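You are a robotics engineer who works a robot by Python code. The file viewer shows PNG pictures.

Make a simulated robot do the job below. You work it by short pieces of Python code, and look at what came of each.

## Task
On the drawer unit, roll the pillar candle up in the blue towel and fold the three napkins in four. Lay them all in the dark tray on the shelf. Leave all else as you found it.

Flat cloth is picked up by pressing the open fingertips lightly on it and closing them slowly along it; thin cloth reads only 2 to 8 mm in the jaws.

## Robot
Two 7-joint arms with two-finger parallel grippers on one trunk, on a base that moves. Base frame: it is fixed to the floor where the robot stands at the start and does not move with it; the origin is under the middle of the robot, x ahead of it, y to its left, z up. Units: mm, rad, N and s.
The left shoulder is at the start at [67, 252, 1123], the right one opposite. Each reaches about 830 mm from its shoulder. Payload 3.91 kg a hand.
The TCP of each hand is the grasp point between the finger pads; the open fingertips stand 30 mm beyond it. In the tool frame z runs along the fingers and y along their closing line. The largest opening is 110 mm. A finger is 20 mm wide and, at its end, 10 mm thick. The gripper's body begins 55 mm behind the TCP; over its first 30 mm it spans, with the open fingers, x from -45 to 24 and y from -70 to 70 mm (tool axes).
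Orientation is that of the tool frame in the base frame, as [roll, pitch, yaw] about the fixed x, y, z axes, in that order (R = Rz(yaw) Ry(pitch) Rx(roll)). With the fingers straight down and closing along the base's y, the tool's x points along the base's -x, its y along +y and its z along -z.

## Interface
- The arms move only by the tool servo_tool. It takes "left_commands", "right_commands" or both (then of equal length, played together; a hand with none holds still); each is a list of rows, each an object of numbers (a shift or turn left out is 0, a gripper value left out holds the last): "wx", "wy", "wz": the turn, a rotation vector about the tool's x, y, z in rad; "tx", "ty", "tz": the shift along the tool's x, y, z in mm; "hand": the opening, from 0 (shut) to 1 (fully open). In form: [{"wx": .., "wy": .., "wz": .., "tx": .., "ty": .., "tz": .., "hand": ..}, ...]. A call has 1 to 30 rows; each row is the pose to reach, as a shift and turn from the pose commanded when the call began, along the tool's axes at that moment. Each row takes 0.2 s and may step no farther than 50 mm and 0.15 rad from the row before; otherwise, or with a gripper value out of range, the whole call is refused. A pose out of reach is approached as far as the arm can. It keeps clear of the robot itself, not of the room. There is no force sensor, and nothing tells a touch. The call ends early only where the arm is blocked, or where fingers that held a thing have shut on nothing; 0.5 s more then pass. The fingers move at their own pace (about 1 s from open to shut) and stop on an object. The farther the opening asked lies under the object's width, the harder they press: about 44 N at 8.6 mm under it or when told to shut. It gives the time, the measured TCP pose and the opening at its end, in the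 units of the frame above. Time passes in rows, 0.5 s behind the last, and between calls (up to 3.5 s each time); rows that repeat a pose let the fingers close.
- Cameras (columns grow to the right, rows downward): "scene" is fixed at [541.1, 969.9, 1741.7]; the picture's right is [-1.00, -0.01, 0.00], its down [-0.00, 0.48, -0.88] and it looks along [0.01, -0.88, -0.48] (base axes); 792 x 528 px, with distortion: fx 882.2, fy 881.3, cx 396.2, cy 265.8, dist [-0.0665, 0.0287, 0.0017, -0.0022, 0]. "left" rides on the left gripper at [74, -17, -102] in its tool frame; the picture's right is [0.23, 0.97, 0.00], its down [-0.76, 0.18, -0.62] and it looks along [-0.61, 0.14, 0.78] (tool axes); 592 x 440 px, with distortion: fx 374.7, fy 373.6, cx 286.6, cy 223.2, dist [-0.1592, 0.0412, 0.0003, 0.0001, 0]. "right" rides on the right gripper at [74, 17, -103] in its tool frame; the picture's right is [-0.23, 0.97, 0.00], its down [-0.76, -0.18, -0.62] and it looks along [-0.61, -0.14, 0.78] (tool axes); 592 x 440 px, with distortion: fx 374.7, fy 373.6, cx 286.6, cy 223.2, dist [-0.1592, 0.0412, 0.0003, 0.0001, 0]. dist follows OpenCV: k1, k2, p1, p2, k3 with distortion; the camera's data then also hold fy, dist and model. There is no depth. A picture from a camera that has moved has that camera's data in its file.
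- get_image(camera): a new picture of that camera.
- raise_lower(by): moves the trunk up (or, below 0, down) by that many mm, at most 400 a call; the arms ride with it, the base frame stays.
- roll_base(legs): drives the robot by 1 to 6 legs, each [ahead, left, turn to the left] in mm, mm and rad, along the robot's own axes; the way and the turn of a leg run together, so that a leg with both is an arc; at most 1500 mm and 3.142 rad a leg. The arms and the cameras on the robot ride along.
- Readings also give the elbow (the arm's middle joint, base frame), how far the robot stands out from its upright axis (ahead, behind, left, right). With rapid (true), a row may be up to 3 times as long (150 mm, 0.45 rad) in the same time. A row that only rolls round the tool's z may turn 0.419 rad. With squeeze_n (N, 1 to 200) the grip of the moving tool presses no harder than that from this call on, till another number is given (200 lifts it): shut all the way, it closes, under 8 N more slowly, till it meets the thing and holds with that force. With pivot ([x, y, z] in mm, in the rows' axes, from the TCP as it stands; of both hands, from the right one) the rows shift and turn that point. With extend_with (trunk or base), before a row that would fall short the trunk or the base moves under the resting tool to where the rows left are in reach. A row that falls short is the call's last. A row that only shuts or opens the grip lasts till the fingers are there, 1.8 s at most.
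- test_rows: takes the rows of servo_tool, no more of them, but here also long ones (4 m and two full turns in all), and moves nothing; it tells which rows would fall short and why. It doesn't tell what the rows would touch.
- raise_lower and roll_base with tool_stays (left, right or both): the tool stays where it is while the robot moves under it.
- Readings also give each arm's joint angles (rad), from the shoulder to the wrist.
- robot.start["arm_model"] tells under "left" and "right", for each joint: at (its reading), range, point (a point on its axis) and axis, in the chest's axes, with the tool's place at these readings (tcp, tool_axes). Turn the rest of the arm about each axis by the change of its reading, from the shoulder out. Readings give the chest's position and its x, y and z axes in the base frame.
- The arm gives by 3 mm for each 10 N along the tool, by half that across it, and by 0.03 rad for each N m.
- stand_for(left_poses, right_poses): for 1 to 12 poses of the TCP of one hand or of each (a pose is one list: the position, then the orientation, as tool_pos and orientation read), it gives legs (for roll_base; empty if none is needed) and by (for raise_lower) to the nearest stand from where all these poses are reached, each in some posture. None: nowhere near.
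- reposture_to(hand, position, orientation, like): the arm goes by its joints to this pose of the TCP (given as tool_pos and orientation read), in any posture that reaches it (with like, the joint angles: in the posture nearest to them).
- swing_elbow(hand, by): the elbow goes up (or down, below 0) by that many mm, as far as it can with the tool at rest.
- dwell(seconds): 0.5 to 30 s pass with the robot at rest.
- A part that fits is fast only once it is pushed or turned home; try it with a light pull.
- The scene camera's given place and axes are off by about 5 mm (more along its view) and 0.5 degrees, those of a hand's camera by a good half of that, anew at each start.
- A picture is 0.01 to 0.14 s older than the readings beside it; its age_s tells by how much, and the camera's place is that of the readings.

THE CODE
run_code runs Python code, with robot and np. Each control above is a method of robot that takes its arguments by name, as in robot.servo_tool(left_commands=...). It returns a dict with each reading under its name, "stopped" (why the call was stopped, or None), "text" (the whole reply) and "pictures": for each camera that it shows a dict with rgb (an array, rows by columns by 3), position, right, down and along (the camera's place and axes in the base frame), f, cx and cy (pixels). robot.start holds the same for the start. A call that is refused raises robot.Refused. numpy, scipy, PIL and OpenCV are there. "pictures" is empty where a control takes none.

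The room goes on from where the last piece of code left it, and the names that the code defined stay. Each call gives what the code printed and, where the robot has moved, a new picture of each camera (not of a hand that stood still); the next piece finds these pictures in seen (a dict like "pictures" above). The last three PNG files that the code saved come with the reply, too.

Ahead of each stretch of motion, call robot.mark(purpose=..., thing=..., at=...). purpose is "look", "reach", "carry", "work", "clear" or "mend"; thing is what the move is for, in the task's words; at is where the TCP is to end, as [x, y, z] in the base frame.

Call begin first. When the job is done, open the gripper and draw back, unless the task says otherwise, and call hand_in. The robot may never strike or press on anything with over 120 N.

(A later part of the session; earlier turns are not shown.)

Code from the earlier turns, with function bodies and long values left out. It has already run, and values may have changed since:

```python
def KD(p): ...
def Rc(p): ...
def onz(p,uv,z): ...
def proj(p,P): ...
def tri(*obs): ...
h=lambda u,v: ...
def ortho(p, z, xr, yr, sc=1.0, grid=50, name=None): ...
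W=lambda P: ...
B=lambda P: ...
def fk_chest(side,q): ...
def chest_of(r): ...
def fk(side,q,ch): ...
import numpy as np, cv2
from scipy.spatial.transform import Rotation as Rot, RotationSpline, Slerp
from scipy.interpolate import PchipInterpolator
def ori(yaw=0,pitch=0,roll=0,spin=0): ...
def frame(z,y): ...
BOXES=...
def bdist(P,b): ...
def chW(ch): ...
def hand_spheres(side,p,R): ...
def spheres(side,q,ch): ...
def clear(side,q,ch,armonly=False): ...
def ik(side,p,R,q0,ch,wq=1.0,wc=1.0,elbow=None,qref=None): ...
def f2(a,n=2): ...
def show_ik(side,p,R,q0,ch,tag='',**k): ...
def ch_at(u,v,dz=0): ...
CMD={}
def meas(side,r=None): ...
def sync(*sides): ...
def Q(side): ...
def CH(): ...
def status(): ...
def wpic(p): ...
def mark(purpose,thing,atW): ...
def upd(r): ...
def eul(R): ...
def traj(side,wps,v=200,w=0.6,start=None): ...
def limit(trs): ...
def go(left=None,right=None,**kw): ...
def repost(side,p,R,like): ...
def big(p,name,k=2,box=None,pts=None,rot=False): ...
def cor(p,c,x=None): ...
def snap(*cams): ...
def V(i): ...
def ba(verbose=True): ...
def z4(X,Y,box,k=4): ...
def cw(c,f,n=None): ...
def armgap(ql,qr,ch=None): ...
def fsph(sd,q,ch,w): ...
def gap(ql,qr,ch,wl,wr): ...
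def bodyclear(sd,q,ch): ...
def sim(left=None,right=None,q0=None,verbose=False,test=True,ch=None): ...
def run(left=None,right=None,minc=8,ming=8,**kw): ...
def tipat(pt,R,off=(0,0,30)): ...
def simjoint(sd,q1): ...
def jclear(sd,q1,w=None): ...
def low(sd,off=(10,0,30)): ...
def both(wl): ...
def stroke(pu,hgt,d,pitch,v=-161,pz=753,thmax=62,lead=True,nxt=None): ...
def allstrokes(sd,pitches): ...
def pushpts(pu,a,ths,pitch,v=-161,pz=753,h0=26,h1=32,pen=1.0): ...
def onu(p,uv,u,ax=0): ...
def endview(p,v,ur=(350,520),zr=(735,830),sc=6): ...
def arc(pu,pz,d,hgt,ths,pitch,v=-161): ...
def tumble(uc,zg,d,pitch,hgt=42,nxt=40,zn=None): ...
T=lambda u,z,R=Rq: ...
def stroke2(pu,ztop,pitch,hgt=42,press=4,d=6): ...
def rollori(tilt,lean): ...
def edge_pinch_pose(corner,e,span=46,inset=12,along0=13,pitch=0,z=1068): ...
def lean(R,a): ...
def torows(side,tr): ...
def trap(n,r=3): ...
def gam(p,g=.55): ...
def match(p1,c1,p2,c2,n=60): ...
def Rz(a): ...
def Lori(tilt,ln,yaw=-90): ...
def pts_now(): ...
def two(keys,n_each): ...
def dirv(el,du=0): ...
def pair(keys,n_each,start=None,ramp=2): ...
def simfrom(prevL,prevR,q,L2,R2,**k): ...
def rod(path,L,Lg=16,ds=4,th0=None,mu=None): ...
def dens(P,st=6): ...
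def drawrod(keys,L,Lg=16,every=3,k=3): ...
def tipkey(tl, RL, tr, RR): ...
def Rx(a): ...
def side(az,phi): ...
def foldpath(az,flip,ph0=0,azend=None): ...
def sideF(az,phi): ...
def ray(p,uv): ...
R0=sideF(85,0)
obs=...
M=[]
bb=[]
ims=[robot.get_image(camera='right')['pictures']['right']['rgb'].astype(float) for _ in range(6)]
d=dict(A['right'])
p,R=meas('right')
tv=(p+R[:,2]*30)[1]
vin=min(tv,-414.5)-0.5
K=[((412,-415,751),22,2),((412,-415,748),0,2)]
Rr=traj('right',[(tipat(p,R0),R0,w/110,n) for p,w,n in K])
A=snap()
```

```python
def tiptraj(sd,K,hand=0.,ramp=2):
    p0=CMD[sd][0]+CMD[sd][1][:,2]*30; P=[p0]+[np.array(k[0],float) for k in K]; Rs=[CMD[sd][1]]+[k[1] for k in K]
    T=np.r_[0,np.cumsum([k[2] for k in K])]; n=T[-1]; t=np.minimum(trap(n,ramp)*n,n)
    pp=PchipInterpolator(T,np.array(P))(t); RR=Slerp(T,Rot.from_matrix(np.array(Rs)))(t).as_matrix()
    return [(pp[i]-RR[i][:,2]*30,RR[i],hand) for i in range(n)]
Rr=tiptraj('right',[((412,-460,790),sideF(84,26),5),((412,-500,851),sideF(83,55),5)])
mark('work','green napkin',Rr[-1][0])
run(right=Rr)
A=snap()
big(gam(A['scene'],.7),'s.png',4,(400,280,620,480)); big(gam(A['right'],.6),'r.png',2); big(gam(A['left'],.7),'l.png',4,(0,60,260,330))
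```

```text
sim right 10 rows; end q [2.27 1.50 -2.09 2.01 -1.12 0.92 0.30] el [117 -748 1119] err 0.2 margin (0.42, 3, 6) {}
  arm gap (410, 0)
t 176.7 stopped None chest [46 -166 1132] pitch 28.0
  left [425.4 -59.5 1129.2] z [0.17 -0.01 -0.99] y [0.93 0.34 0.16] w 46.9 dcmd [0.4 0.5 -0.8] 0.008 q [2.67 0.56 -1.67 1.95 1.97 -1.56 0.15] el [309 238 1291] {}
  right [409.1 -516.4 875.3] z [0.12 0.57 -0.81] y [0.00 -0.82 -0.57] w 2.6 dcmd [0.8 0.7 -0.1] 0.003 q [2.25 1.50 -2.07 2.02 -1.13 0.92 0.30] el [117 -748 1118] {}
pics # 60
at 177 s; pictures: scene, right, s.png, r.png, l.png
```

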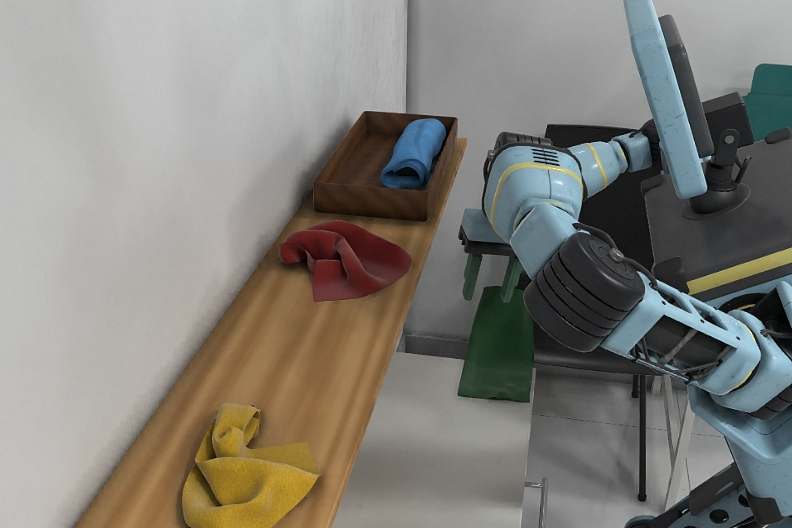

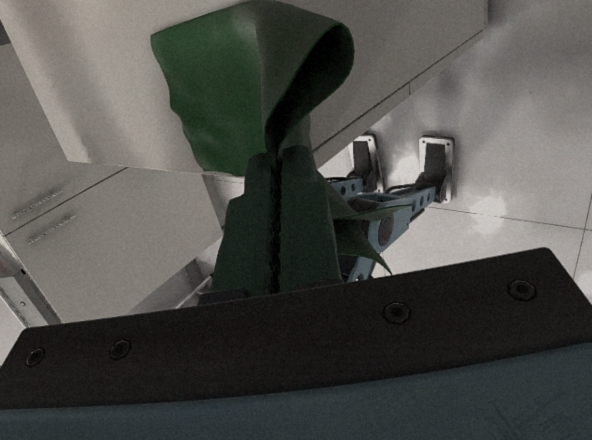

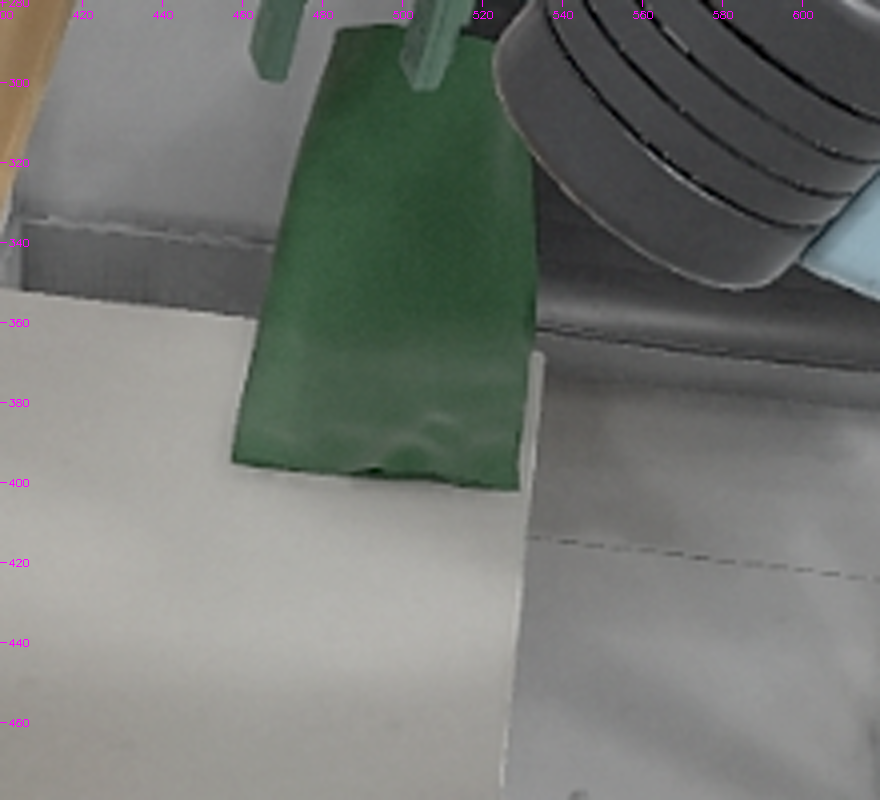

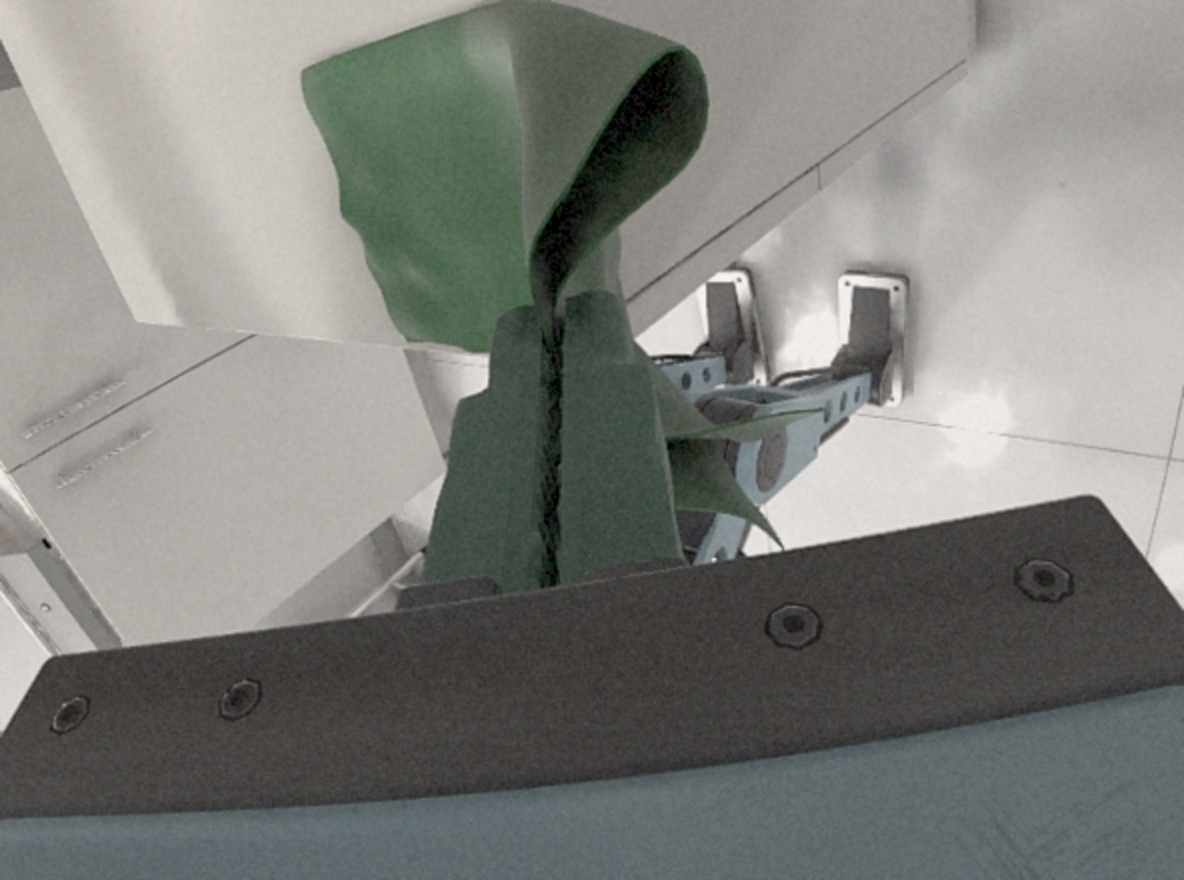

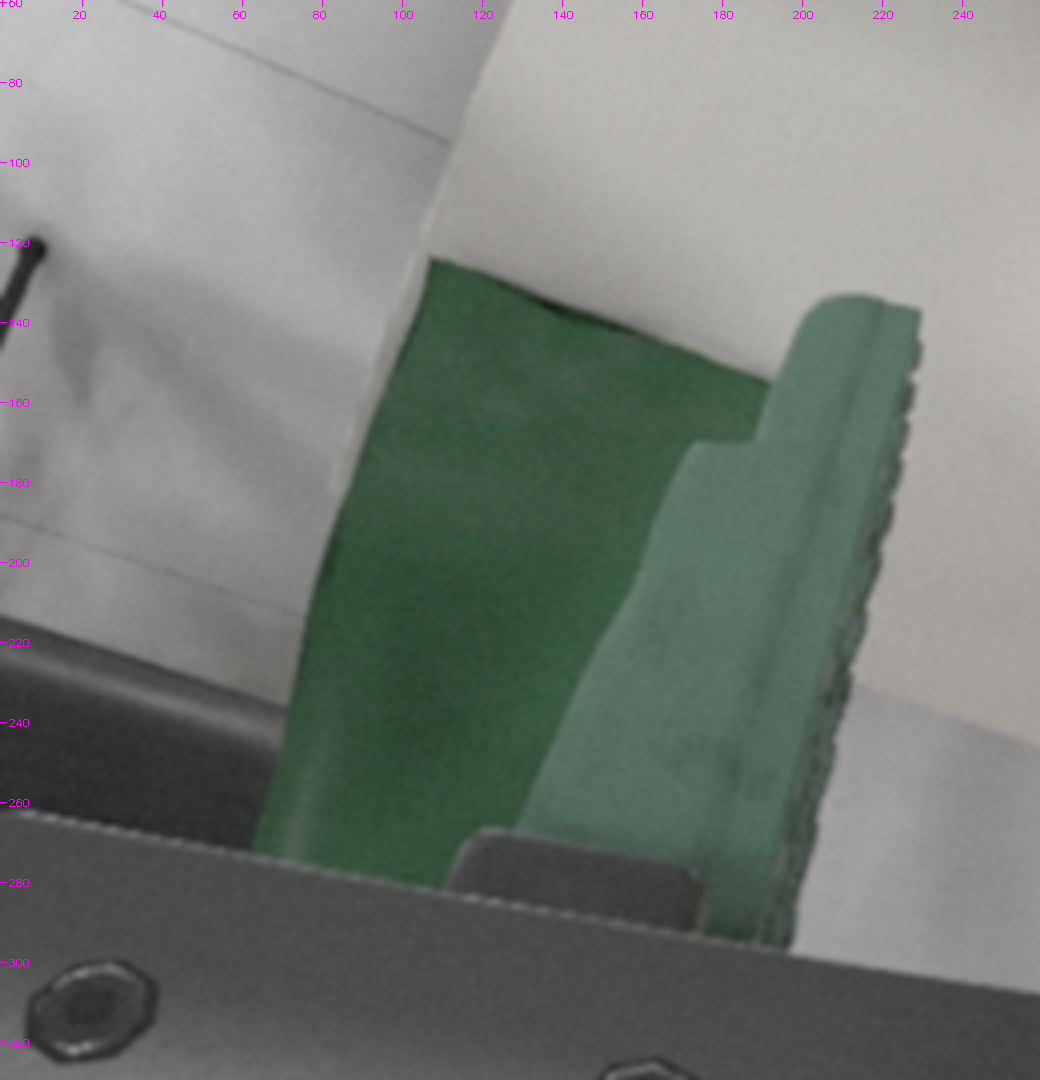

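```python
S,Lc,Rn=A['scene'],A['left'],A['right']
print('scene',[f2(onz(S,u,751.5),0) for u in [(529,402),(457.5,395)]],'edge',f2(onz(S,(450,358),749.5),0),f2(onz(S,(535,367),749.5),0))
print('left',[f2(onz(Lc,u,751.5),0) for u in [(107,124),(190,154.5)]],'edge',f2(onz(Lc,(230,235),749.5),0))
for z in (746,751.5): print('right',[f2(onz(Rn,h(*u),z),0) for u in [(303,72),(405,340)]],'far corner',f2(onz(Rn,h(136,321),z-2),0),'front',f2(onz(Rn,h(300,339),z-2),0))
print('left corner by left cam',f2(onz(Lc,h(280,60),749.5),0))
```

```text
scene ['[354 -289 752]', '[487 -286 752]'] edge [517 -407 750] [349 -408 750]
left ['[349 -296 752]', '[469 -291 752]'] edge [598 -416 750]
right ['[478 -294 746]', '[346 -299 746]'] far corner [342 68 744] front [339 -194 744]
right ['[478 -302 752]', '[350 -307 752]'] far corner [345 50 750] front [343 -204 750]
left corner by left cam [345 -159 750]
at 177 s; pictures: none, as the robot has not moved
```

```python
Rr=tiptraj('right',[((412,-503,863),sideF(83,62),2),((413,-472,877),sideF(82,76),2),((413,-438,878),sideF(82,88),3),((413,-403,857),sideF(82,98),3),((413,-360,807),sideF(82,108),4)],ramp=1)
mark('work','green napkin',Rr[-1][0])
run(right=Rr)
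A=snap()
big(gam(A['scene'],.7),'s.png',4,(400,280,620,480)); big(gam(A['right'],.6),'r.png',2); big(gam(A['left'],.7),'l.png',4,(0,60,260,330))
```

```text
sim right 14 rows; end q [2.21 0.55 -2.10 2.15 -1.85 1.44 1.62] el [361 -569 1151] err 0.1 margin (0.22, 4, 7) {'shelf': (55, 6)}
  arm gap (181, 13)
t 180.0 stopped None chest [46 -166 1132] pitch 28.0
  left [425.4 -59.7 1129.5] z [0.17 -0.01 -0.99] y [0.93 0.34 0.16] w 46.9 dcmd [0.4 0.3 -0.5] 0.006 q [2.67 0.56 -1.67 1.95 1.97 -1.56 0.15] el [308 237 1292] {}
  right [409.0 -350.2 835.2] z [0.14 -0.30 -0.94] y [-0.00 -0.95 0.31] w 2.6 dcmd [0.2 0.6 -0.1] 0.002 q [2.21 0.54 -2.10 2.15 -1.85 1.44 1.62] el [361 -568 1152] {}
pics # 61
at 180 s; pictures: scene, right, s.png, r.png, l.png
```

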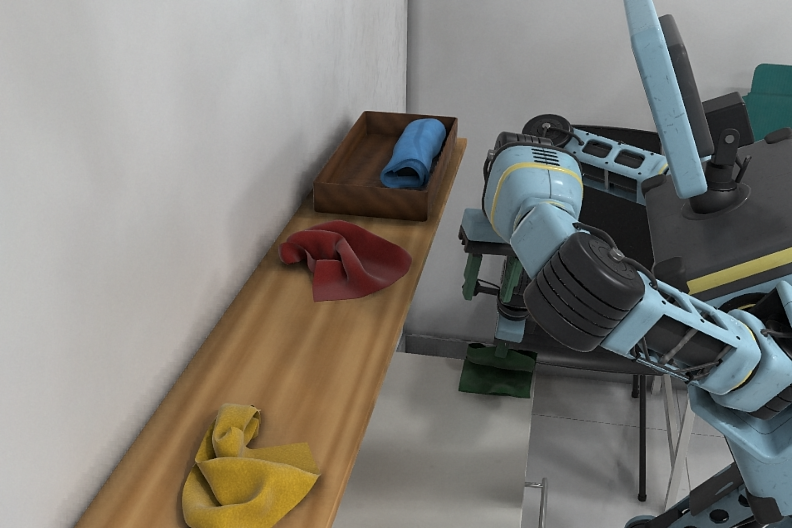

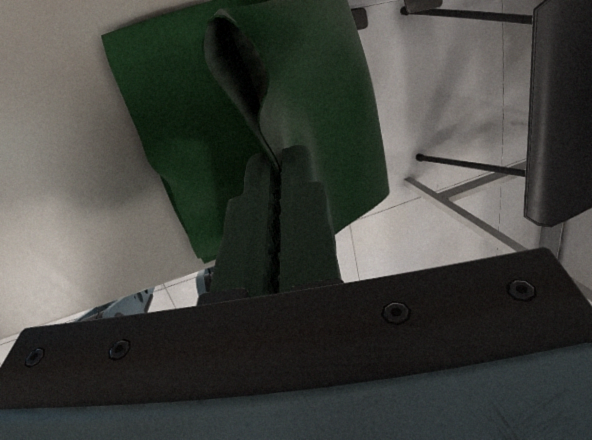

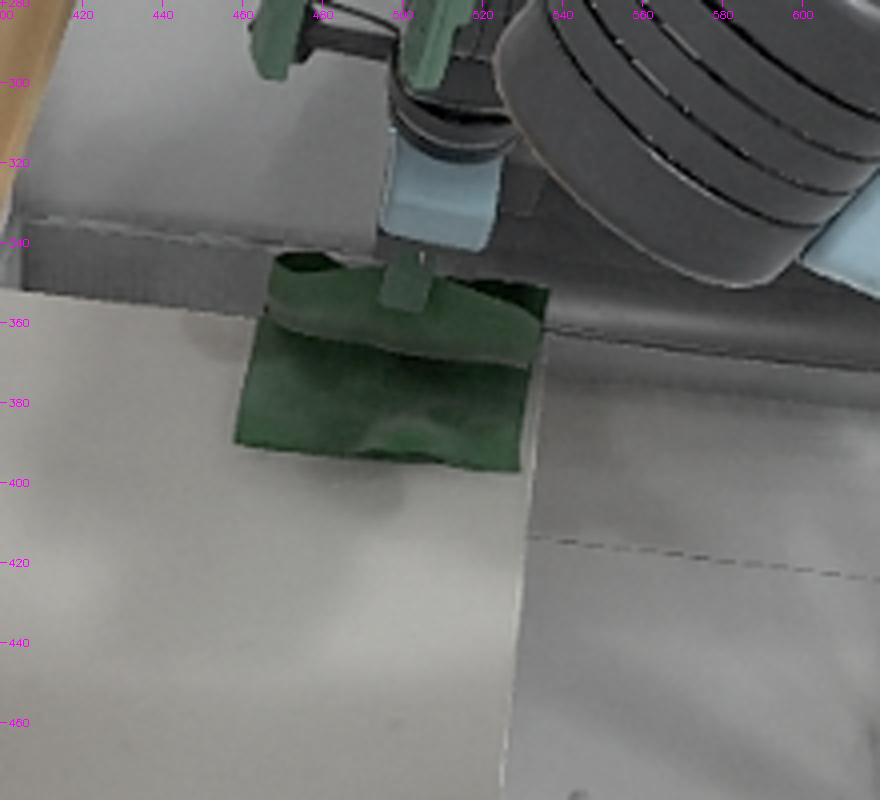

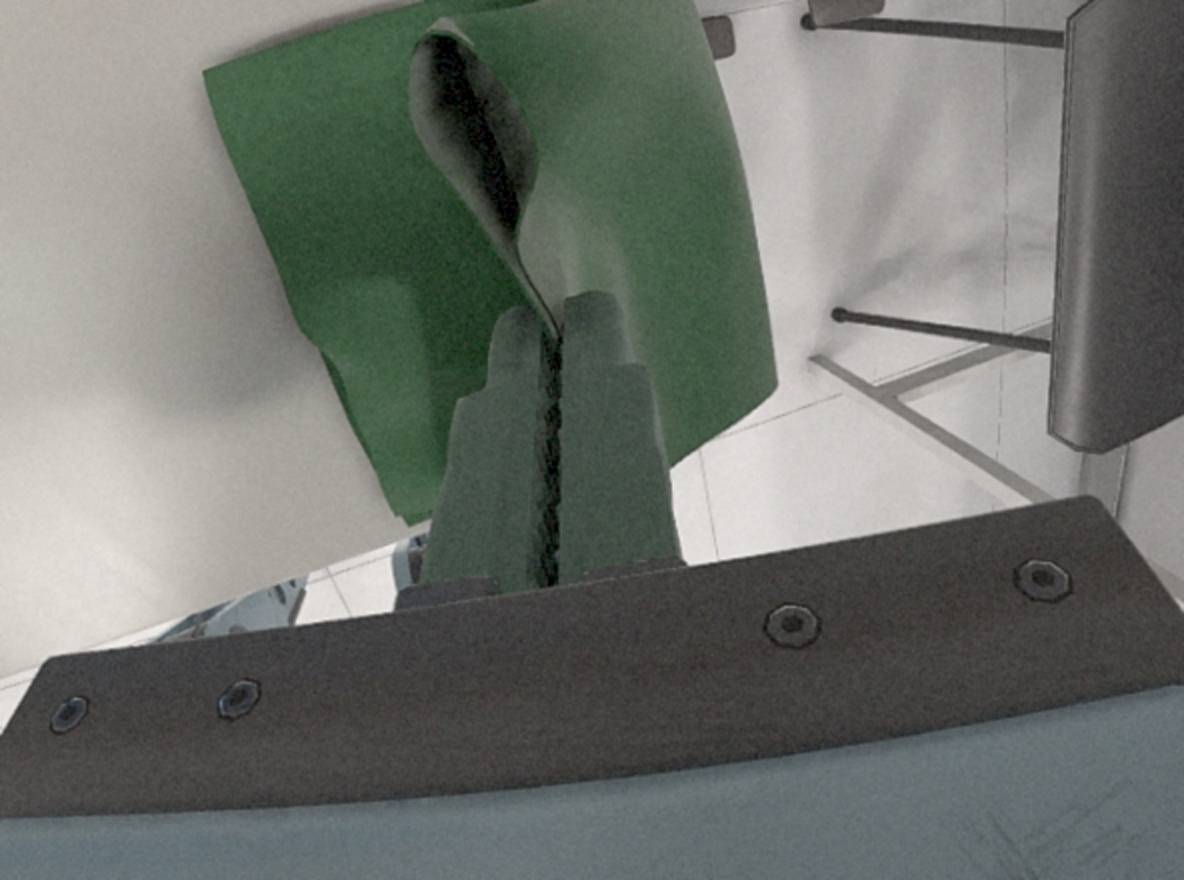

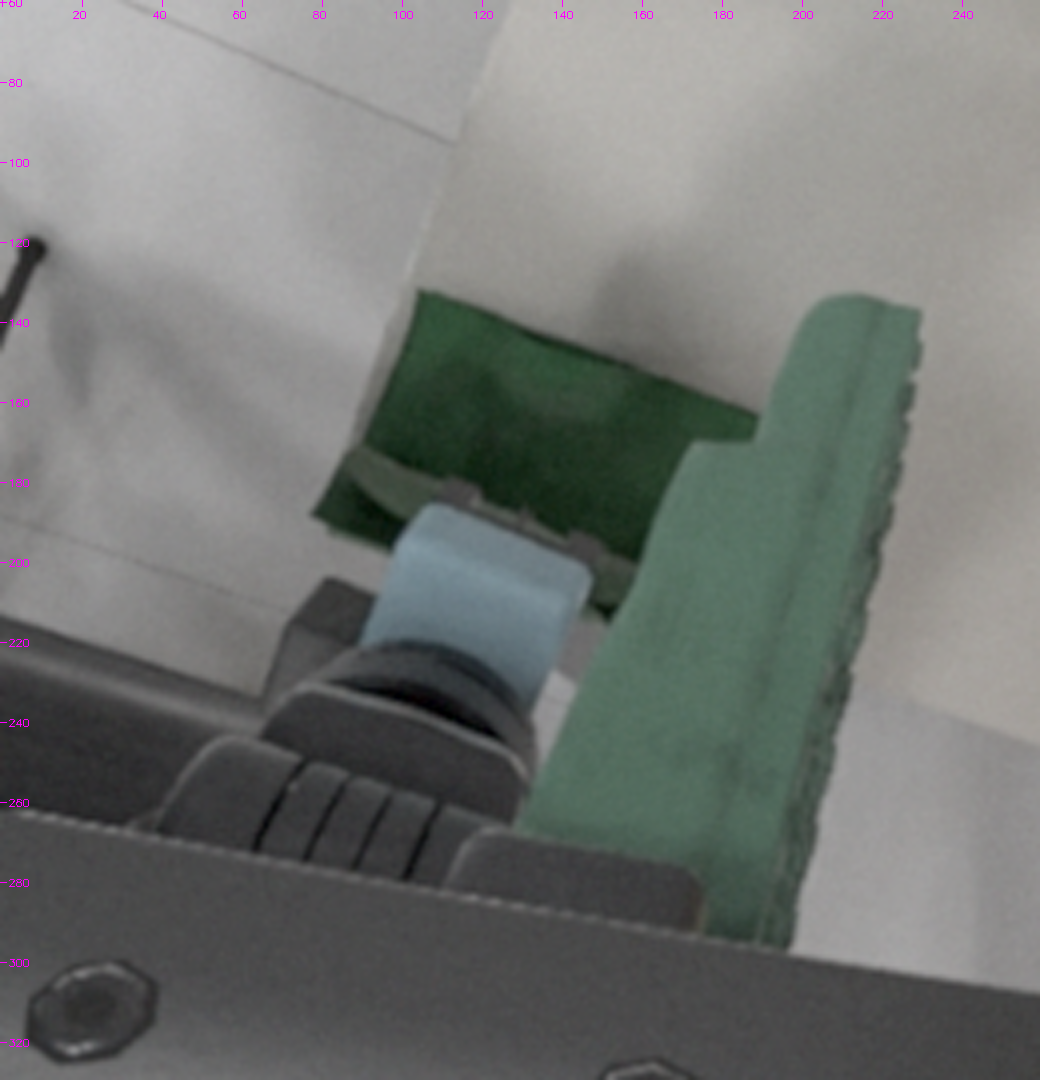

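```python
S,Lc,Rn=A['scene'],A['left'],A['right']
for z in (748,752): print('right',z,[f2(onz(Rn,h(*u),z),0) for u in [(203,72),(300,330),(410,526),(395,515)]],'fold',[f2(onz(Rn,h(*u),z),0) for u in [(695,0),(745,180),(778,386)]],'table front',f2(onz(Rn,h(100,650),z-2),0),f2(onz(Rn,h(390,540),z-2),0))
print('scene',[f2(onz(S,u,751.5),0) for u in [(529,397),(458,390)]])
print('tri',tri((Rn,h(203,72)),(S,(458,390)))[:2],tri((Rn,h(410,526)),(Lc,(104,131.5)))[:2], tri((Rn,h(203,72)),(V(60)['right'],h(303,72)))[:2])
print('fold front corner',tri((Rn,h(778,386)),(S,(536.5,351.5)))[:2])
```

```text
right 748 ['[482 -305 748]', '[416 -303 748]', '[347 -310 748]', '[353 -307 748]'] fold ['[469 -427 748]', '[419 -433 748]', '[351 -436 748]'] table front [341 -203 746] [344 -302 746]
right 752 ['[482 -305 752]', '[417 -304 752]', '[350 -311 752]', '[355 -308 752]'] fold ['[469 -425 752]', '[420 -431 752]', '[353 -434 752]'] table front [344 -206 750] [346 -303 750]
scene ['[355 -305 752]', '[488 -301 752]']
tri (array([ 485.1, -304.6,  749. ]), [2.9, 2.9]) (array([ 348.8, -310.2,  749.8]), [0.2, 0.2]) (array([ 479.6, -305.6,  754.1]), [2.2, 2.2])
fold front corner (array([ 353.2, -432.2,  764.2]), [6.7, 6.7])
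at 180 s; pictures: none, as the robot has not moved
```

```python
Re=sideF(82,120)
Rr=tiptraj('right',[((414,-340,785),sideF(82,114),2),((414,-321,764),Re,3)],ramp=1)
pr=Rr[-1][0]
Rr+=[(pr+[0,0,4],Re,.15),(pr+[0,1,8],Re,.3),(pr+[0,4,10],Re,.3)]
Rr+=traj('right',[(pr+[0,16,32],Re,.3,2),(tipat((412,-370,850),sideF(80,95)),sideF(80,95),.35,4),(tipat((405,-470,815),sideF(72,45)),sideF(72,45),.45,6),(tipat((400,-470,745),sideF(62,0)),sideF(62,0),.5,6)],start=Rr[-1])
run(right=Rr,minc=5)
A=snap()
big(gam(A['scene'],.7),'s.png',5,(420,300,580,440)); big(gam(A['right'],.6),'r.png',2); big(gam(A['left'],.7),'l.png',4,(0,60,260,330))
```

```text
sim right 32 rows; end q [1.35 1.20 -1.99 1.51 0.64 1.13 -1.32] el [166 -719 1019] err 0.4 margin (0.18, 4, 16) {'shelf': (68, 8), 'unit': (53, 4)}
  arm gap (115, 9)
t 187.7 stopped None chest [46 -167 1130] pitch 28.1
  left [425.2 -59.5 1129.4] z [0.17 -0.01 -0.99] y [0.93 0.34 0.16] w 46.9 dcmd [0.2 0.5 -0.6] 0.008 q [2.68 0.56 -1.66 1.95 1.97 -1.57 0.15] el [308 238 1290] {}
  right [385.9 -495.6 745.2] z [0.47 0.88 0.00] y [0.00 0.00 -1.00] w 54.1 dcmd [-0.0 0.9 0.2] 0.004 q [1.37 1.21 -2.00 1.52 0.65 1.13 -1.32] el [168 -720 1019] {}
pics # 62
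at 188 s; pictures: scene, right, s.png, r.png, l.png
```

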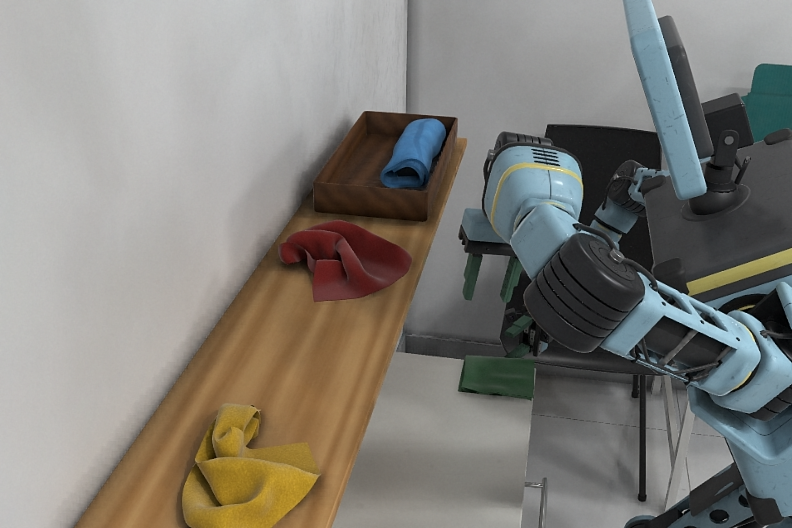

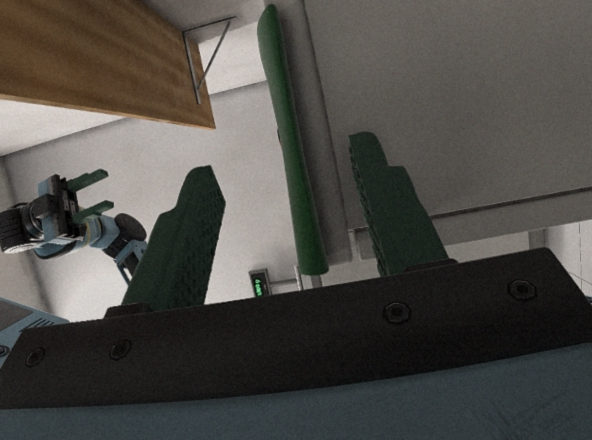

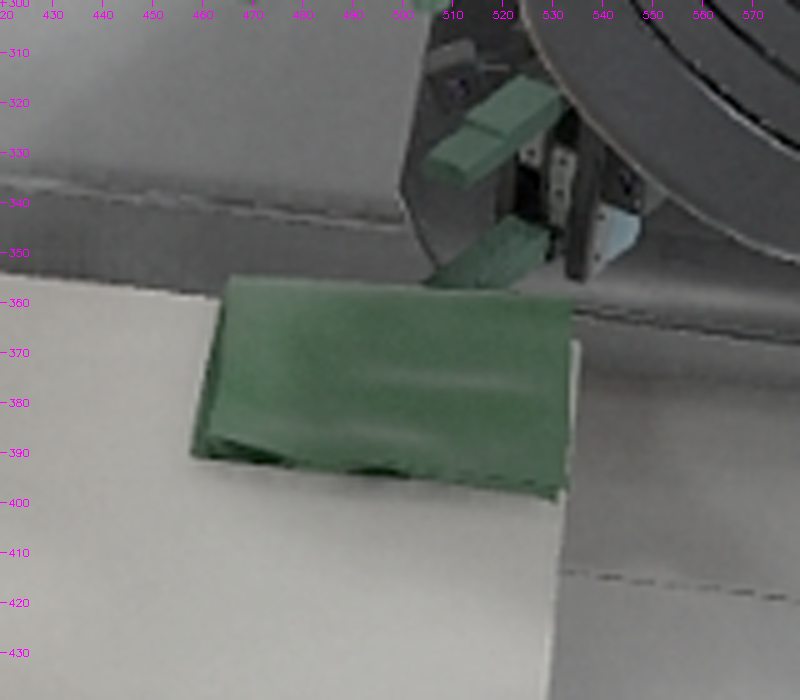

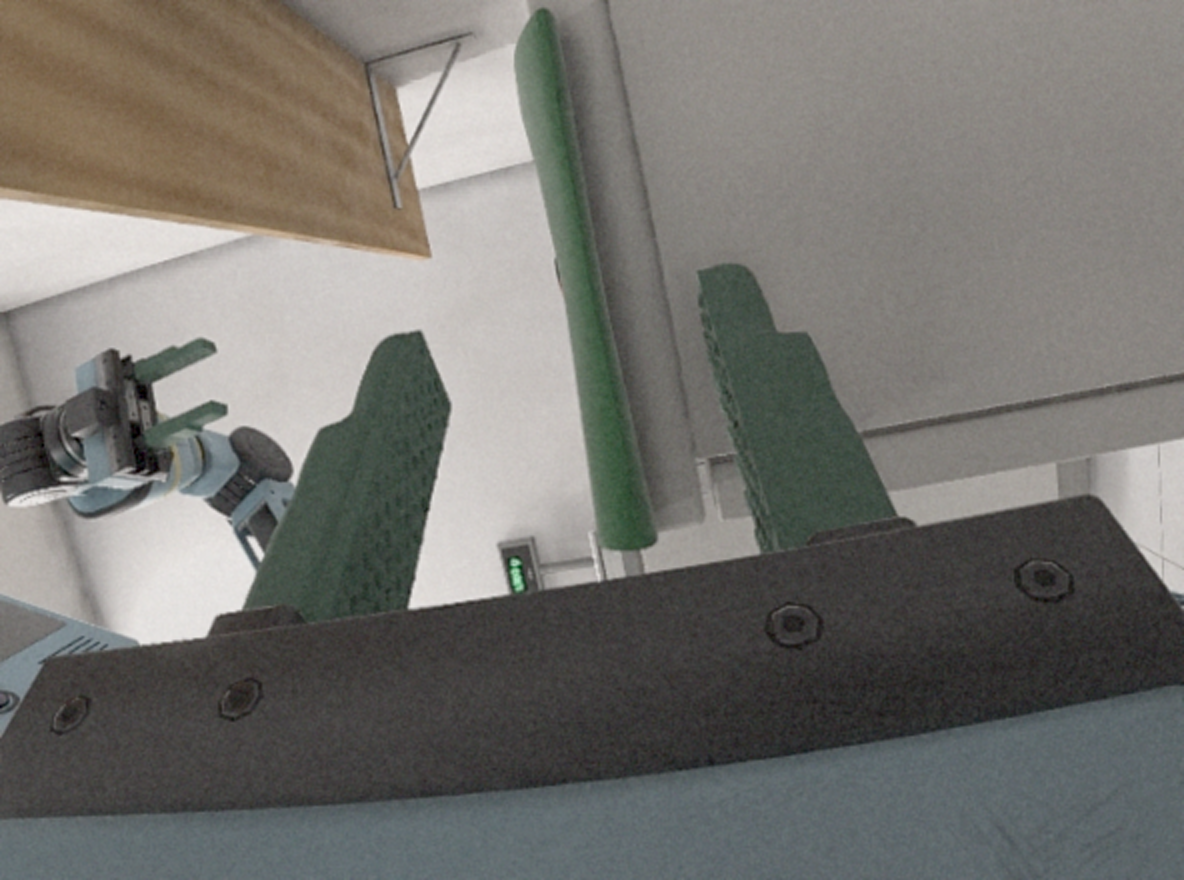

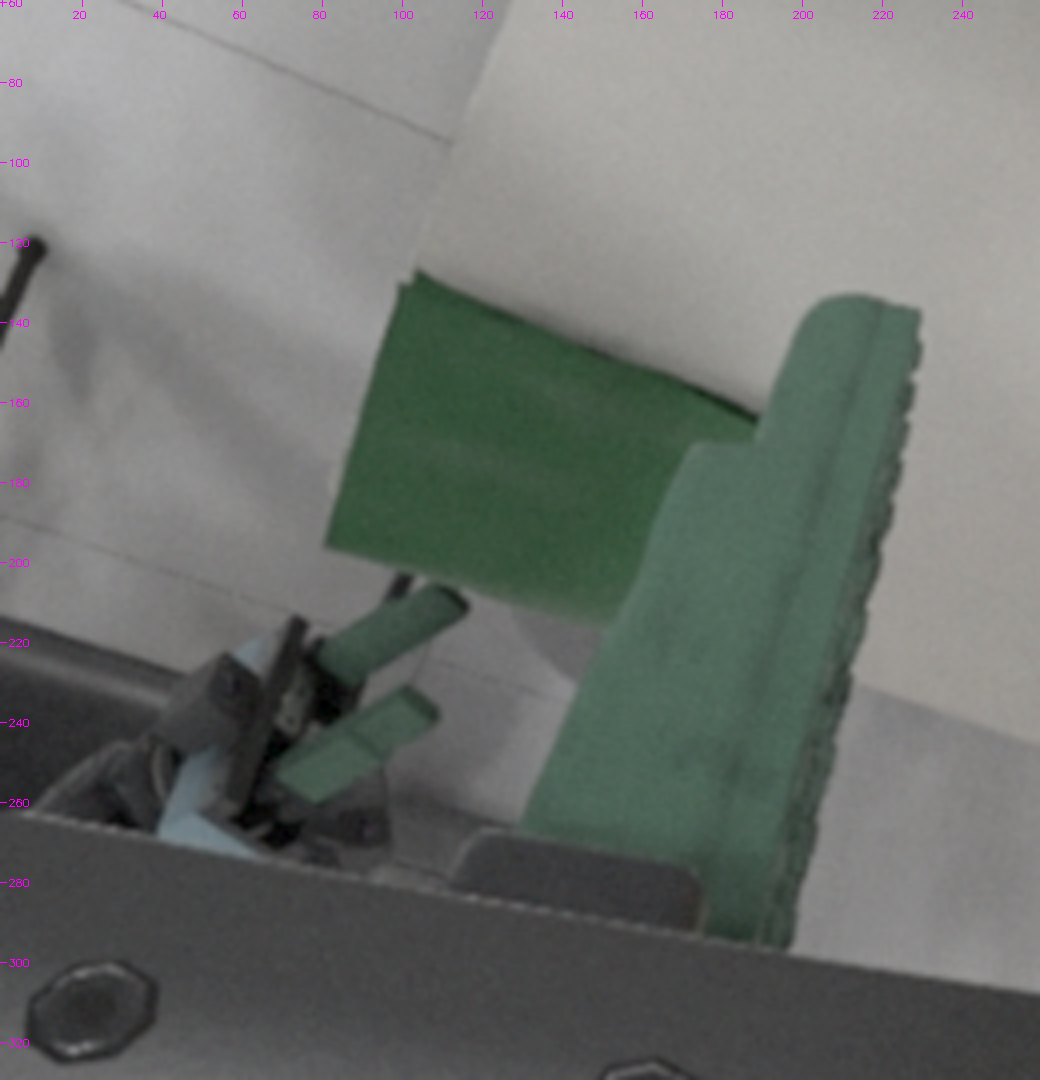

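```python
S,Lc,Rn=A['scene'],A['left'],A['right']
print('front end',tri((Rn,h(630,548)),(Lc,(81,196)))[:2],'back end',tri((Rn,h(540,10)),(S,(465.5,355.5)))[:2])
print('left cam',[f2(onz(Lc,u,755),0) for u in [(81,196),(150,215.5),(104,127)]])
print('edge heights',[[f2(onu(Rn,h(*u),v,1),0) for u in [(568,300),(604,300),(657,540),(600,545)]] for v in (-430,)], 'top underside',f2(onu(Rn,h(665,290),-412,1),0))
im=ortho(gam(S,.6),1077,(540,800),(-800,-340),2,20,'s.png')
print(BOXES)
```

```text
front end (array([ 346.8, -446.7,  741.6]), [0.6, 0.6]) back end (array([ 485. , -427.4,  741.7]), [4.7, 4.7])
left cam ['[348 -434 755]', '[457 -426 755]', '[347 -300 755]']
edge heights [['[408 -430 746]', '[406 -430 738]', '[342 -430 736]', '[343 -430 751]']] top underside [406 -412 722]
{'shelf': ([542, -800, 1050], [805, 470, 1070]), 'unit': ([346, -412, 0], [805, 85, 749]), 'wall': ([802, -2000, 0], [1000, 2000, 2500]), 'tray': ([561, -775, 1070], [771, -358, 1126])}
at 188 s; pictures: s.png
```

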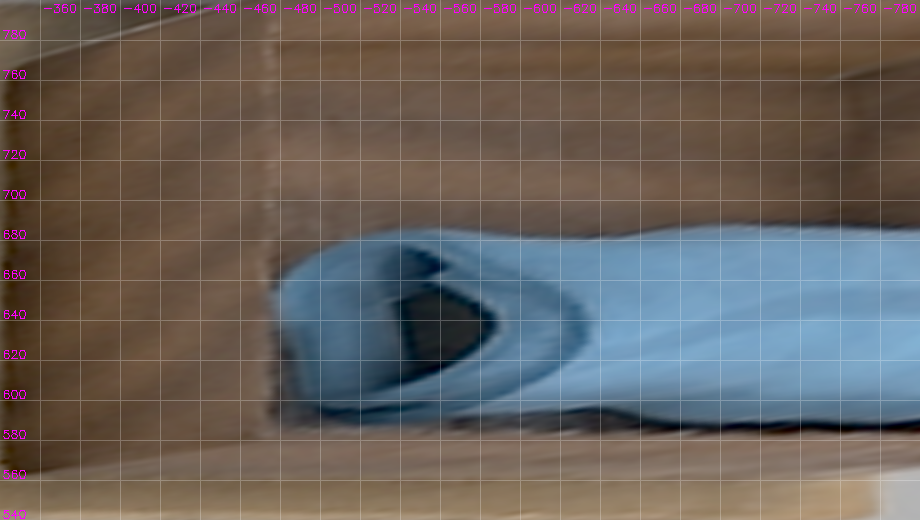

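```python
def simchain(sd,*trs,verbose=False):
    T=[r for t in trs for r in t]; return sim(**{sd:T},verbose=verbose)
def tt(sd,K,start=None,hand=0.,ramp=2):
    sv=CMD[sd]
    if start is not None: CMD[sd]=list(start)
    try: return tiptraj(sd,K,hand,ramp)
    finally: CMD[sd]=sv
for az in (60,52):
    Rg=sideF(az,0)
    T1=traj('right',[(tipat((418,-420,745),Rg),Rg,.36,3),(None,None,0,1)])
    T2=tt('right',[((418,-408,805),sideF(az,28),4),((425,-400,890),sideF(az,62),5),((440,-440,1050),sideF(az+5,82),5),((500,-450,1240),sideF(az+5,85),6),((690,-400,1272),sideF(az,88),7)],start=T1[-1])
    T3=tt('right',[((696,-385,1205),sideF(az,85),3),((696,-440,1150),sideF(az,65),4),((696,-483,1100),sideF(az,50),4)],start=T2[-1])
    print(az); o=simchain('right',T1,T2,T3,verbose=(az==60))
```

```text
60
0 right [395 -470 745] [1.37 1.18 -1.99 1.56 0.69 1.06 -1.36] [174 -715 1014] 0.0 {}
1 right [401 -453 745] [1.36 1.15 -1.97 1.59 0.73 1.01 -1.40] [179 -712 1009] 0.0 {}
2 right [403 -446 745] [1.36 1.15 -1.96 1.61 0.75 0.99 -1.42] [180 -711 1007] 0.0 {}
3 right [403 -446 745] [1.36 1.15 -1.96 1.61 0.75 0.99 -1.42] [180 -711 1008] 0.0 {}
4 right [403 -445 751] [1.38 1.18 -1.96 1.66 0.74 0.92 -1.43] [176 -715 1016] 0.0 {}
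5 right [403 -442 764] [1.43 1.24 -1.96 1.76 0.71 0.79 -1.45] [167 -724 1033] 0.0 {}
6 right [403 -438 783] [1.51 1.32 -1.95 1.90 0.67 0.58 -1.46] [152 -734 1054] 0.1 {}
7 right [403 -434 803] [1.60 1.39 -1.95 2.03 0.60 0.37 -1.43] [138 -741 1072] 0.1 {}
8 right [403 -430 823] [1.78 1.44 -2.04 2.14 0.45 0.17 -1.29] [129 -745 1088] 0.3 {}
9 right [404 -426 842] [2.29 1.42 -2.50 2.24 0.46 -0.00 -1.28] [136 -745 1113] 1.3 {}
10 right [405 -421 862] [2.46 1.42 -2.56 2.33 0.83 -0.21 -1.63] [136 -745 1124] 0.8 {}
11 right [407 -417 882] [2.47 1.42 -2.44 2.40 0.90 -0.43 -1.68] [138 -744 1128] 0.1 {}
12 right [409 -413 905] [2.51 1.38 -2.36 2.46 0.94 -0.63 -1.67] [150 -741 1138] 0.1 {}
13 right [412 -413 932] [2.58 1.34 -2.30 2.48 1.07 -0.78 -1.71] [159 -737 1153] 0.1 {}
14 right [415 -420 965] [2.68 1.33 -2.24 2.47 1.25 -0.91 -1.80] [159 -736 1166] 0.1 {}
15 right [418 -430 1003] [2.75 1.31 -2.14 2.44 1.42 -1.06 -1.90] [160 -734 1178] 0.1 {}
16 right [423 -439 1042] [2.79 1.28 -2.03 2.38 1.56 -1.20 -1.97] [165 -729 1192] 0.1 {}
17 right [428 -444 1078] [2.80 1.22 -1.93 2.31 1.66 -1.34 -2.02] [176 -721 1208] 0.0 {}
18 right [434 -447 1117] [2.80 1.18 -1.82 2.23 1.74 -1.43 -2.07] [182 -716 1218] 0.0 {}
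19 right [442 -449 1159] [2.80 1.13 -1.72 2.12 1.80 -1.52 -2.11] [192 -707 1231] 0.0 {}
20 right [453 -451 1200] [2.80 1.07 -1.64 1.99 1.84 -1.61 -2.16] [204 -695 1245] 0.0 {}
21 right [465 -452 1236] [2.79 1.00 -1.57 1.85 1.85 -1.69 -2.21] [218 -682 1258] 0.0 {}
22 right [479 -452 1260] [2.78 0.94 -1.53 1.74 1.84 -1.74 -2.26] [230 -668 1268] 0.0 {}
23 right [495 -452 1271] [2.76 0.89 -1.51 1.66 1.81 -1.76 -2.30] [241 -658 1273] 0.0 {}
24 right [516 -449 1279] [2.75 0.84 -1.51 1.57 1.78 -1.75 -2.34] [253 -646 1278] 0.0 {}
25 right [540 -443 1285] [2.73 0.77 -1.51 1.47 1.74 -1.74 -2.38] [267 -629 1283] 0.0 {}
26 right [569 -435 1291] [2.71 0.70 -1.51 1.35 1.70 -1.72 -2.44] [283 -608 1288] 0.0 {}
27 right [602 -425 1295] [2.69 0.60 -1.52 1.20 1.66 -1.69 -2.51] [300 -582 1293] 0.1 {}
28 right [637 -414 1297] [2.67 0.49 -1.54 1.01 1.63 -1.66 -2.59] [317 -548 1297] 0.1 {}
29 right [662 -405 1298] [2.65 0.39 -1.55 0.84 1.62 -1.63 -2.67] [329 -518 1298] 0.1 {}
30 right [675 -401 1298] [2.64 0.34 -1.56 0.74 1.61 -1.62 -2.72] [335 -500 1299] 0.1 {}
31 right [676 -396 1287] [2.62 0.35 -1.55 0.79 1.61 -1.60 -2.68] [337 -505 1294] 0.0 {}
32 right [678 -390 1268] [2.59 0.39 -1.55 0.87 1.61 -1.57 -2.63] [339 -516 1284] 0.1 {}
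33 right [681 -387 1241] [2.55 0.43 -1.56 0.97 1.60 -1.52 -2.57] [341 -531 1270] 0.1 {}
34 right [681 -392 1220] [2.51 0.50 -1.54 1.05 1.62 -1.47 -2.52] [340 -551 1255] 0.0 {}
35 right [681 -411 1202] [2.46 0.59 -1.50 1.11 1.66 -1.40 -2.52] [334 -579 1236] 0.0 {}
36 right [681 -436 1186] [2.40 0.68 -1.47 1.14 1.72 -1.34 -2.54] [325 -604 1217] 0.0 {}
37 right [681 -455 1169] [2.35 0.75 -1.43 1.16 1.77 -1.29 -2.57] [317 -623 1199] 0.0 {'tray': 43}
38 right [681 -471 1152] [2.29 0.80 -1.40 1.17 1.83 -1.24 -2.60] [310 -637 1183] 0.0 {'tray': 20}
39 right [681 -486 1136] [2.23 0.85 -1.37 1.17 1.89 -1.20 -2.64] [303 -648 1168] 0.0 {'shelf': 54, 'tray': -2}
40 right [681 -495 1125] [2.19 0.87 -1.35 1.17 1.93 -1.17 -2.68] [298 -654 1158] 0.0 {'shelf': 40, 'tray': -16}
41 right [681 -500 1120] [2.17 0.88 -1.34 1.16 1.96 -1.16 -2.69] [296 -657 1153] 0.0 {'shelf': 32, 'tray': -24}
sim right 42 rows; end q [2.17 0.88 -1.34 1.16 1.96 -1.16 -2.69] el [296 -657 1153] err 1.3 margin (0.01, 3, 10) {'shelf': (32, 41), 'unit': (62, 4), 'tray': (-24, 41)}
  arm gap (262, 18)
52
sim right 42 rows; end q [2.14 0.97 -1.34 1.34 1.84 -0.99 -2.56] el [276 -676 1144] err 66.4 margin (0.01, 7, 9) {'shelf': (24, 41), 'unit': (52, 4), 'tray': (-32, 41)}
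  arm gap (261, 18)
right hand would fall short: row 10, 11, 12, 13, 14 (row 10: joint 4 at its end (1 is at the shoulder); short by 26.0 mm and 0.105 rad; another posture of the arm reaches the last pose; with extend_with the robot looks for a place from which the rows are in reach)
at 188 s; pictures: scene
```

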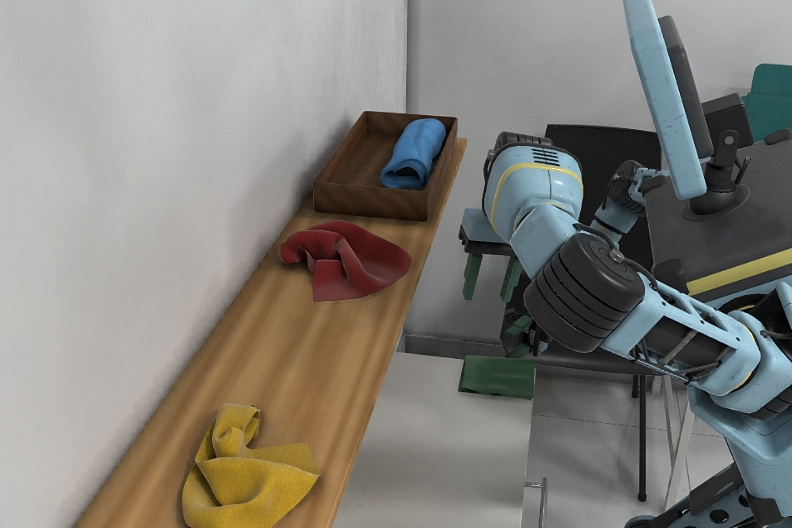

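```python
def carry(az0,azm,az1,start,ph=70):
    T2=tt('right',[((418,-410,800),sideF((az0+azm)/2,22),4),((422,-410,885),sideF(azm,52),5),((435,-450,1040),sideF(azm,ph),5),((495,-460,1235),sideF(azm-5,ph),6),((690,-400,1270),sideF(az1,82),7)],start=start)
    T3=tt('right',[((696,-385,1205),sideF(az1,85),3),((696,-440,1150),sideF(az1,82),4),((696,-478,1112),sideF(az1,80),4)],start=T2[-1])
    return T2,T3
for az0,azm,az1,ph in ((66,80,62,70),(66,78,65,80),(70,80,68,60)):
    Rg=sideF(az0,0)
    T1=traj('right',[(tipat((418,-420,745),Rg),Rg,.36,3),(None,None,0,1)])
    T2,T3=carry(az0,azm,az1,T1[-1],ph)
    print(az0,azm,az1,ph); o=simchain('right',T1,T2,T3,verbose=(ph==70))
```

```text
66 80 62 70
0 right [396 -471 745] [1.38 1.17 -2.00 1.54 0.65 1.08 -1.33] [178 -714 1014] 0.0 {}
1 right [403 -454 745] [1.40 1.14 -1.99 1.54 0.65 1.05 -1.32] [187 -709 1010] 0.0 {}
2 right [406 -447 745] [1.41 1.12 -2.00 1.54 0.63 1.05 -1.30] [192 -706 1008] 0.0 {}
3 right [406 -447 745] [1.41 1.12 -2.00 1.54 0.63 1.05 -1.30] [192 -706 1008] 0.0 {}
4 right [406 -446 750] [1.44 1.14 -2.00 1.57 0.60 1.00 -1.29] [190 -710 1016] 0.0 {}
5 right [407 -444 762] [1.51 1.19 -2.02 1.65 0.54 0.90 -1.26] [185 -717 1031] 0.0 {}
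6 right [408 -440 779] [1.62 1.25 -2.05 1.75 0.43 0.76 -1.17] [177 -725 1052] 0.1 {}
7 right [409 -438 797] [1.76 1.30 -2.11 1.84 0.27 0.63 -1.03] [170 -732 1072] 0.1 {}
8 right [409 -436 816] [1.94 1.33 -2.21 1.93 0.06 0.53 -0.81] [163 -736 1091] 0.1 {}
9 right [411 -435 836] [2.17 1.35 -2.34 2.01 -0.24 0.46 -0.49] [159 -739 1110] 0.2 {}
10 right [412 -433 855] [2.37 1.35 -2.44 2.07 -0.59 0.45 -0.10] [157 -739 1127] 0.3 {}
11 right [414 -431 877] [2.50 1.35 -2.46 2.13 -0.92 0.51 0.27] [157 -739 1139] 0.2 {}
12 right [416 -429 900] [2.57 1.33 -2.41 2.17 -1.13 0.63 0.53] [161 -737 1150] 0.1 {}
13 right [418 -429 927] [2.63 1.32 -2.35 2.20 -1.21 0.76 0.68] [162 -736 1159] 0.0 {'shelf': 54}
14 right [420 -436 959] [2.70 1.33 -2.29 2.21 -1.22 0.90 0.75] [159 -736 1166] 0.0 {'shelf': 44}
15 right [423 -446 995] [2.75 1.32 -2.21 2.19 -1.20 1.05 0.79] [157 -735 1175] 0.0 {'shelf': 46}
16 right [426 -456 1033] [2.79 1.30 -2.11 2.15 -1.17 1.19 0.82] [160 -732 1185] 0.0 {'tray': 58}
17 right [430 -460 1069] [2.80 1.26 -2.01 2.10 -1.14 1.32 0.84] [168 -726 1199] 0.0 {}
18 right [435 -463 1108] [2.80 1.23 -1.91 2.04 -1.10 1.40 0.84] [173 -723 1207] 0.0 {}
19 right [443 -466 1150] [2.80 1.18 -1.81 1.94 -1.06 1.49 0.84] [182 -715 1219] 0.0 {}
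20 right [453 -468 1193] [2.80 1.12 -1.73 1.82 -1.03 1.57 0.83] [195 -705 1233] 0.0 {}
21 right [466 -469 1229] [2.79 1.05 -1.66 1.70 -1.02 1.65 0.81] [208 -693 1247] 0.0 {}
22 right [479 -470 1255] [2.78 0.99 -1.60 1.59 -1.04 1.70 0.79] [221 -680 1257] 0.0 {}
23 right [495 -469 1267] [2.76 0.94 -1.57 1.51 -1.08 1.71 0.77] [233 -670 1263] 0.0 {}
24 right [515 -465 1275] [2.75 0.88 -1.56 1.44 -1.14 1.72 0.74] [246 -657 1270] 0.0 {}
25 right [540 -457 1283] [2.73 0.81 -1.55 1.36 -1.20 1.71 0.71] [261 -639 1277] 0.0 {}
26 right [569 -446 1289] [2.71 0.72 -1.55 1.25 -1.25 1.69 0.66] [278 -616 1285] 0.0 {}
27 right [602 -434 1293] [2.70 0.62 -1.56 1.11 -1.31 1.67 0.60] [296 -588 1292] 0.1 {}
28 right [637 -419 1296] [2.68 0.50 -1.58 0.93 -1.36 1.63 0.53] [315 -551 1298] 0.1 {}
29 right [663 -409 1296] [2.66 0.40 -1.60 0.77 -1.38 1.61 0.45] [328 -520 1300] 0.1 {}
30 right [676 -404 1296] [2.65 0.34 -1.61 0.67 -1.40 1.60 0.41] [334 -500 1300] 0.1 {}
31 right [677 -399 1286] [2.64 0.35 -1.61 0.72 -1.40 1.58 0.44] [335 -505 1296] 0.0 {}
32 right [679 -392 1267] [2.62 0.38 -1.62 0.81 -1.41 1.55 0.49] [337 -513 1289] 0.1 {}
33 right [682 -388 1241] [2.59 0.41 -1.64 0.91 -1.44 1.51 0.54] [339 -524 1279] 0.1 {}
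34 right [682 -391 1220] [2.56 0.45 -1.65 0.99 -1.45 1.47 0.57] [339 -537 1269] 0.0 {}
35 right [682 -408 1202] [2.54 0.52 -1.65 1.05 -1.45 1.44 0.58] [336 -557 1259] 0.0 {}
36 right [682 -430 1187] [2.52 0.58 -1.65 1.09 -1.45 1.41 0.56] [330 -576 1248] 0.0 {}
37 right [682 -447 1173] [2.49 0.63 -1.65 1.12 -1.45 1.39 0.55] [326 -590 1239] 0.0 {}
38 right [682 -461 1160] [2.47 0.67 -1.65 1.14 -1.45 1.36 0.53] [322 -600 1231] 0.0 {'tray': 56}
39 right [682 -472 1148] [2.45 0.70 -1.65 1.16 -1.45 1.34 0.52] [319 -609 1224] 0.0 {'tray': 44}
40 right [682 -479 1141] [2.44 0.72 -1.65 1.17 -1.45 1.33 0.51] [316 -614 1220] 0.0 {'tray': 36}
41 right [682 -483 1138] [2.44 0.72 -1.65 1.17 -1.45 1.32 0.50] [315 -617 1218] 0.0 {'tray': 33}
sim right 42 rows; end q [2.44 0.72 -1.65 1.17 -1.45 1.32 0.50] el [315 -617 1218] err 0.4 margin (0.11, 3, 11) {'shelf': (44, 14), 'unit': (71, 4), 'tray': (33, 41)}
  arm gap (282, 34)
66 78 65 80
sim right 42 rows; end q [2.43 0.69 -1.63 1.09 -1.43 1.39 0.46] el [323 -606 1218] err 0.4 margin (0.09, 3, 11) {'shelf': (50, 14), 'unit': (71, 5), 'wall': (74, 33), 'tray': (37, 41)}
  arm gap (278, 18)
70 80 68 60
sim right 42 rows; end q [2.46 0.64 -1.71 1.01 -1.34 1.41 0.41] el [328 -594 1228] err 3.1 margin (0.12, 3, 11) {'shelf': (43, 15), 'unit': (75, 5), 'wall': (66, 41), 'tray': (40, 41)}
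  arm gap (248, 31)
right hand would fall short: row 22 (row 22: the arm is stretched; short by 5.0 mm and 0.0 rad; another posture of the arm reaches the last pose; with extend_with the robot looks for a place from which the rows are in reach)
at 188 s; pictures: scene
```

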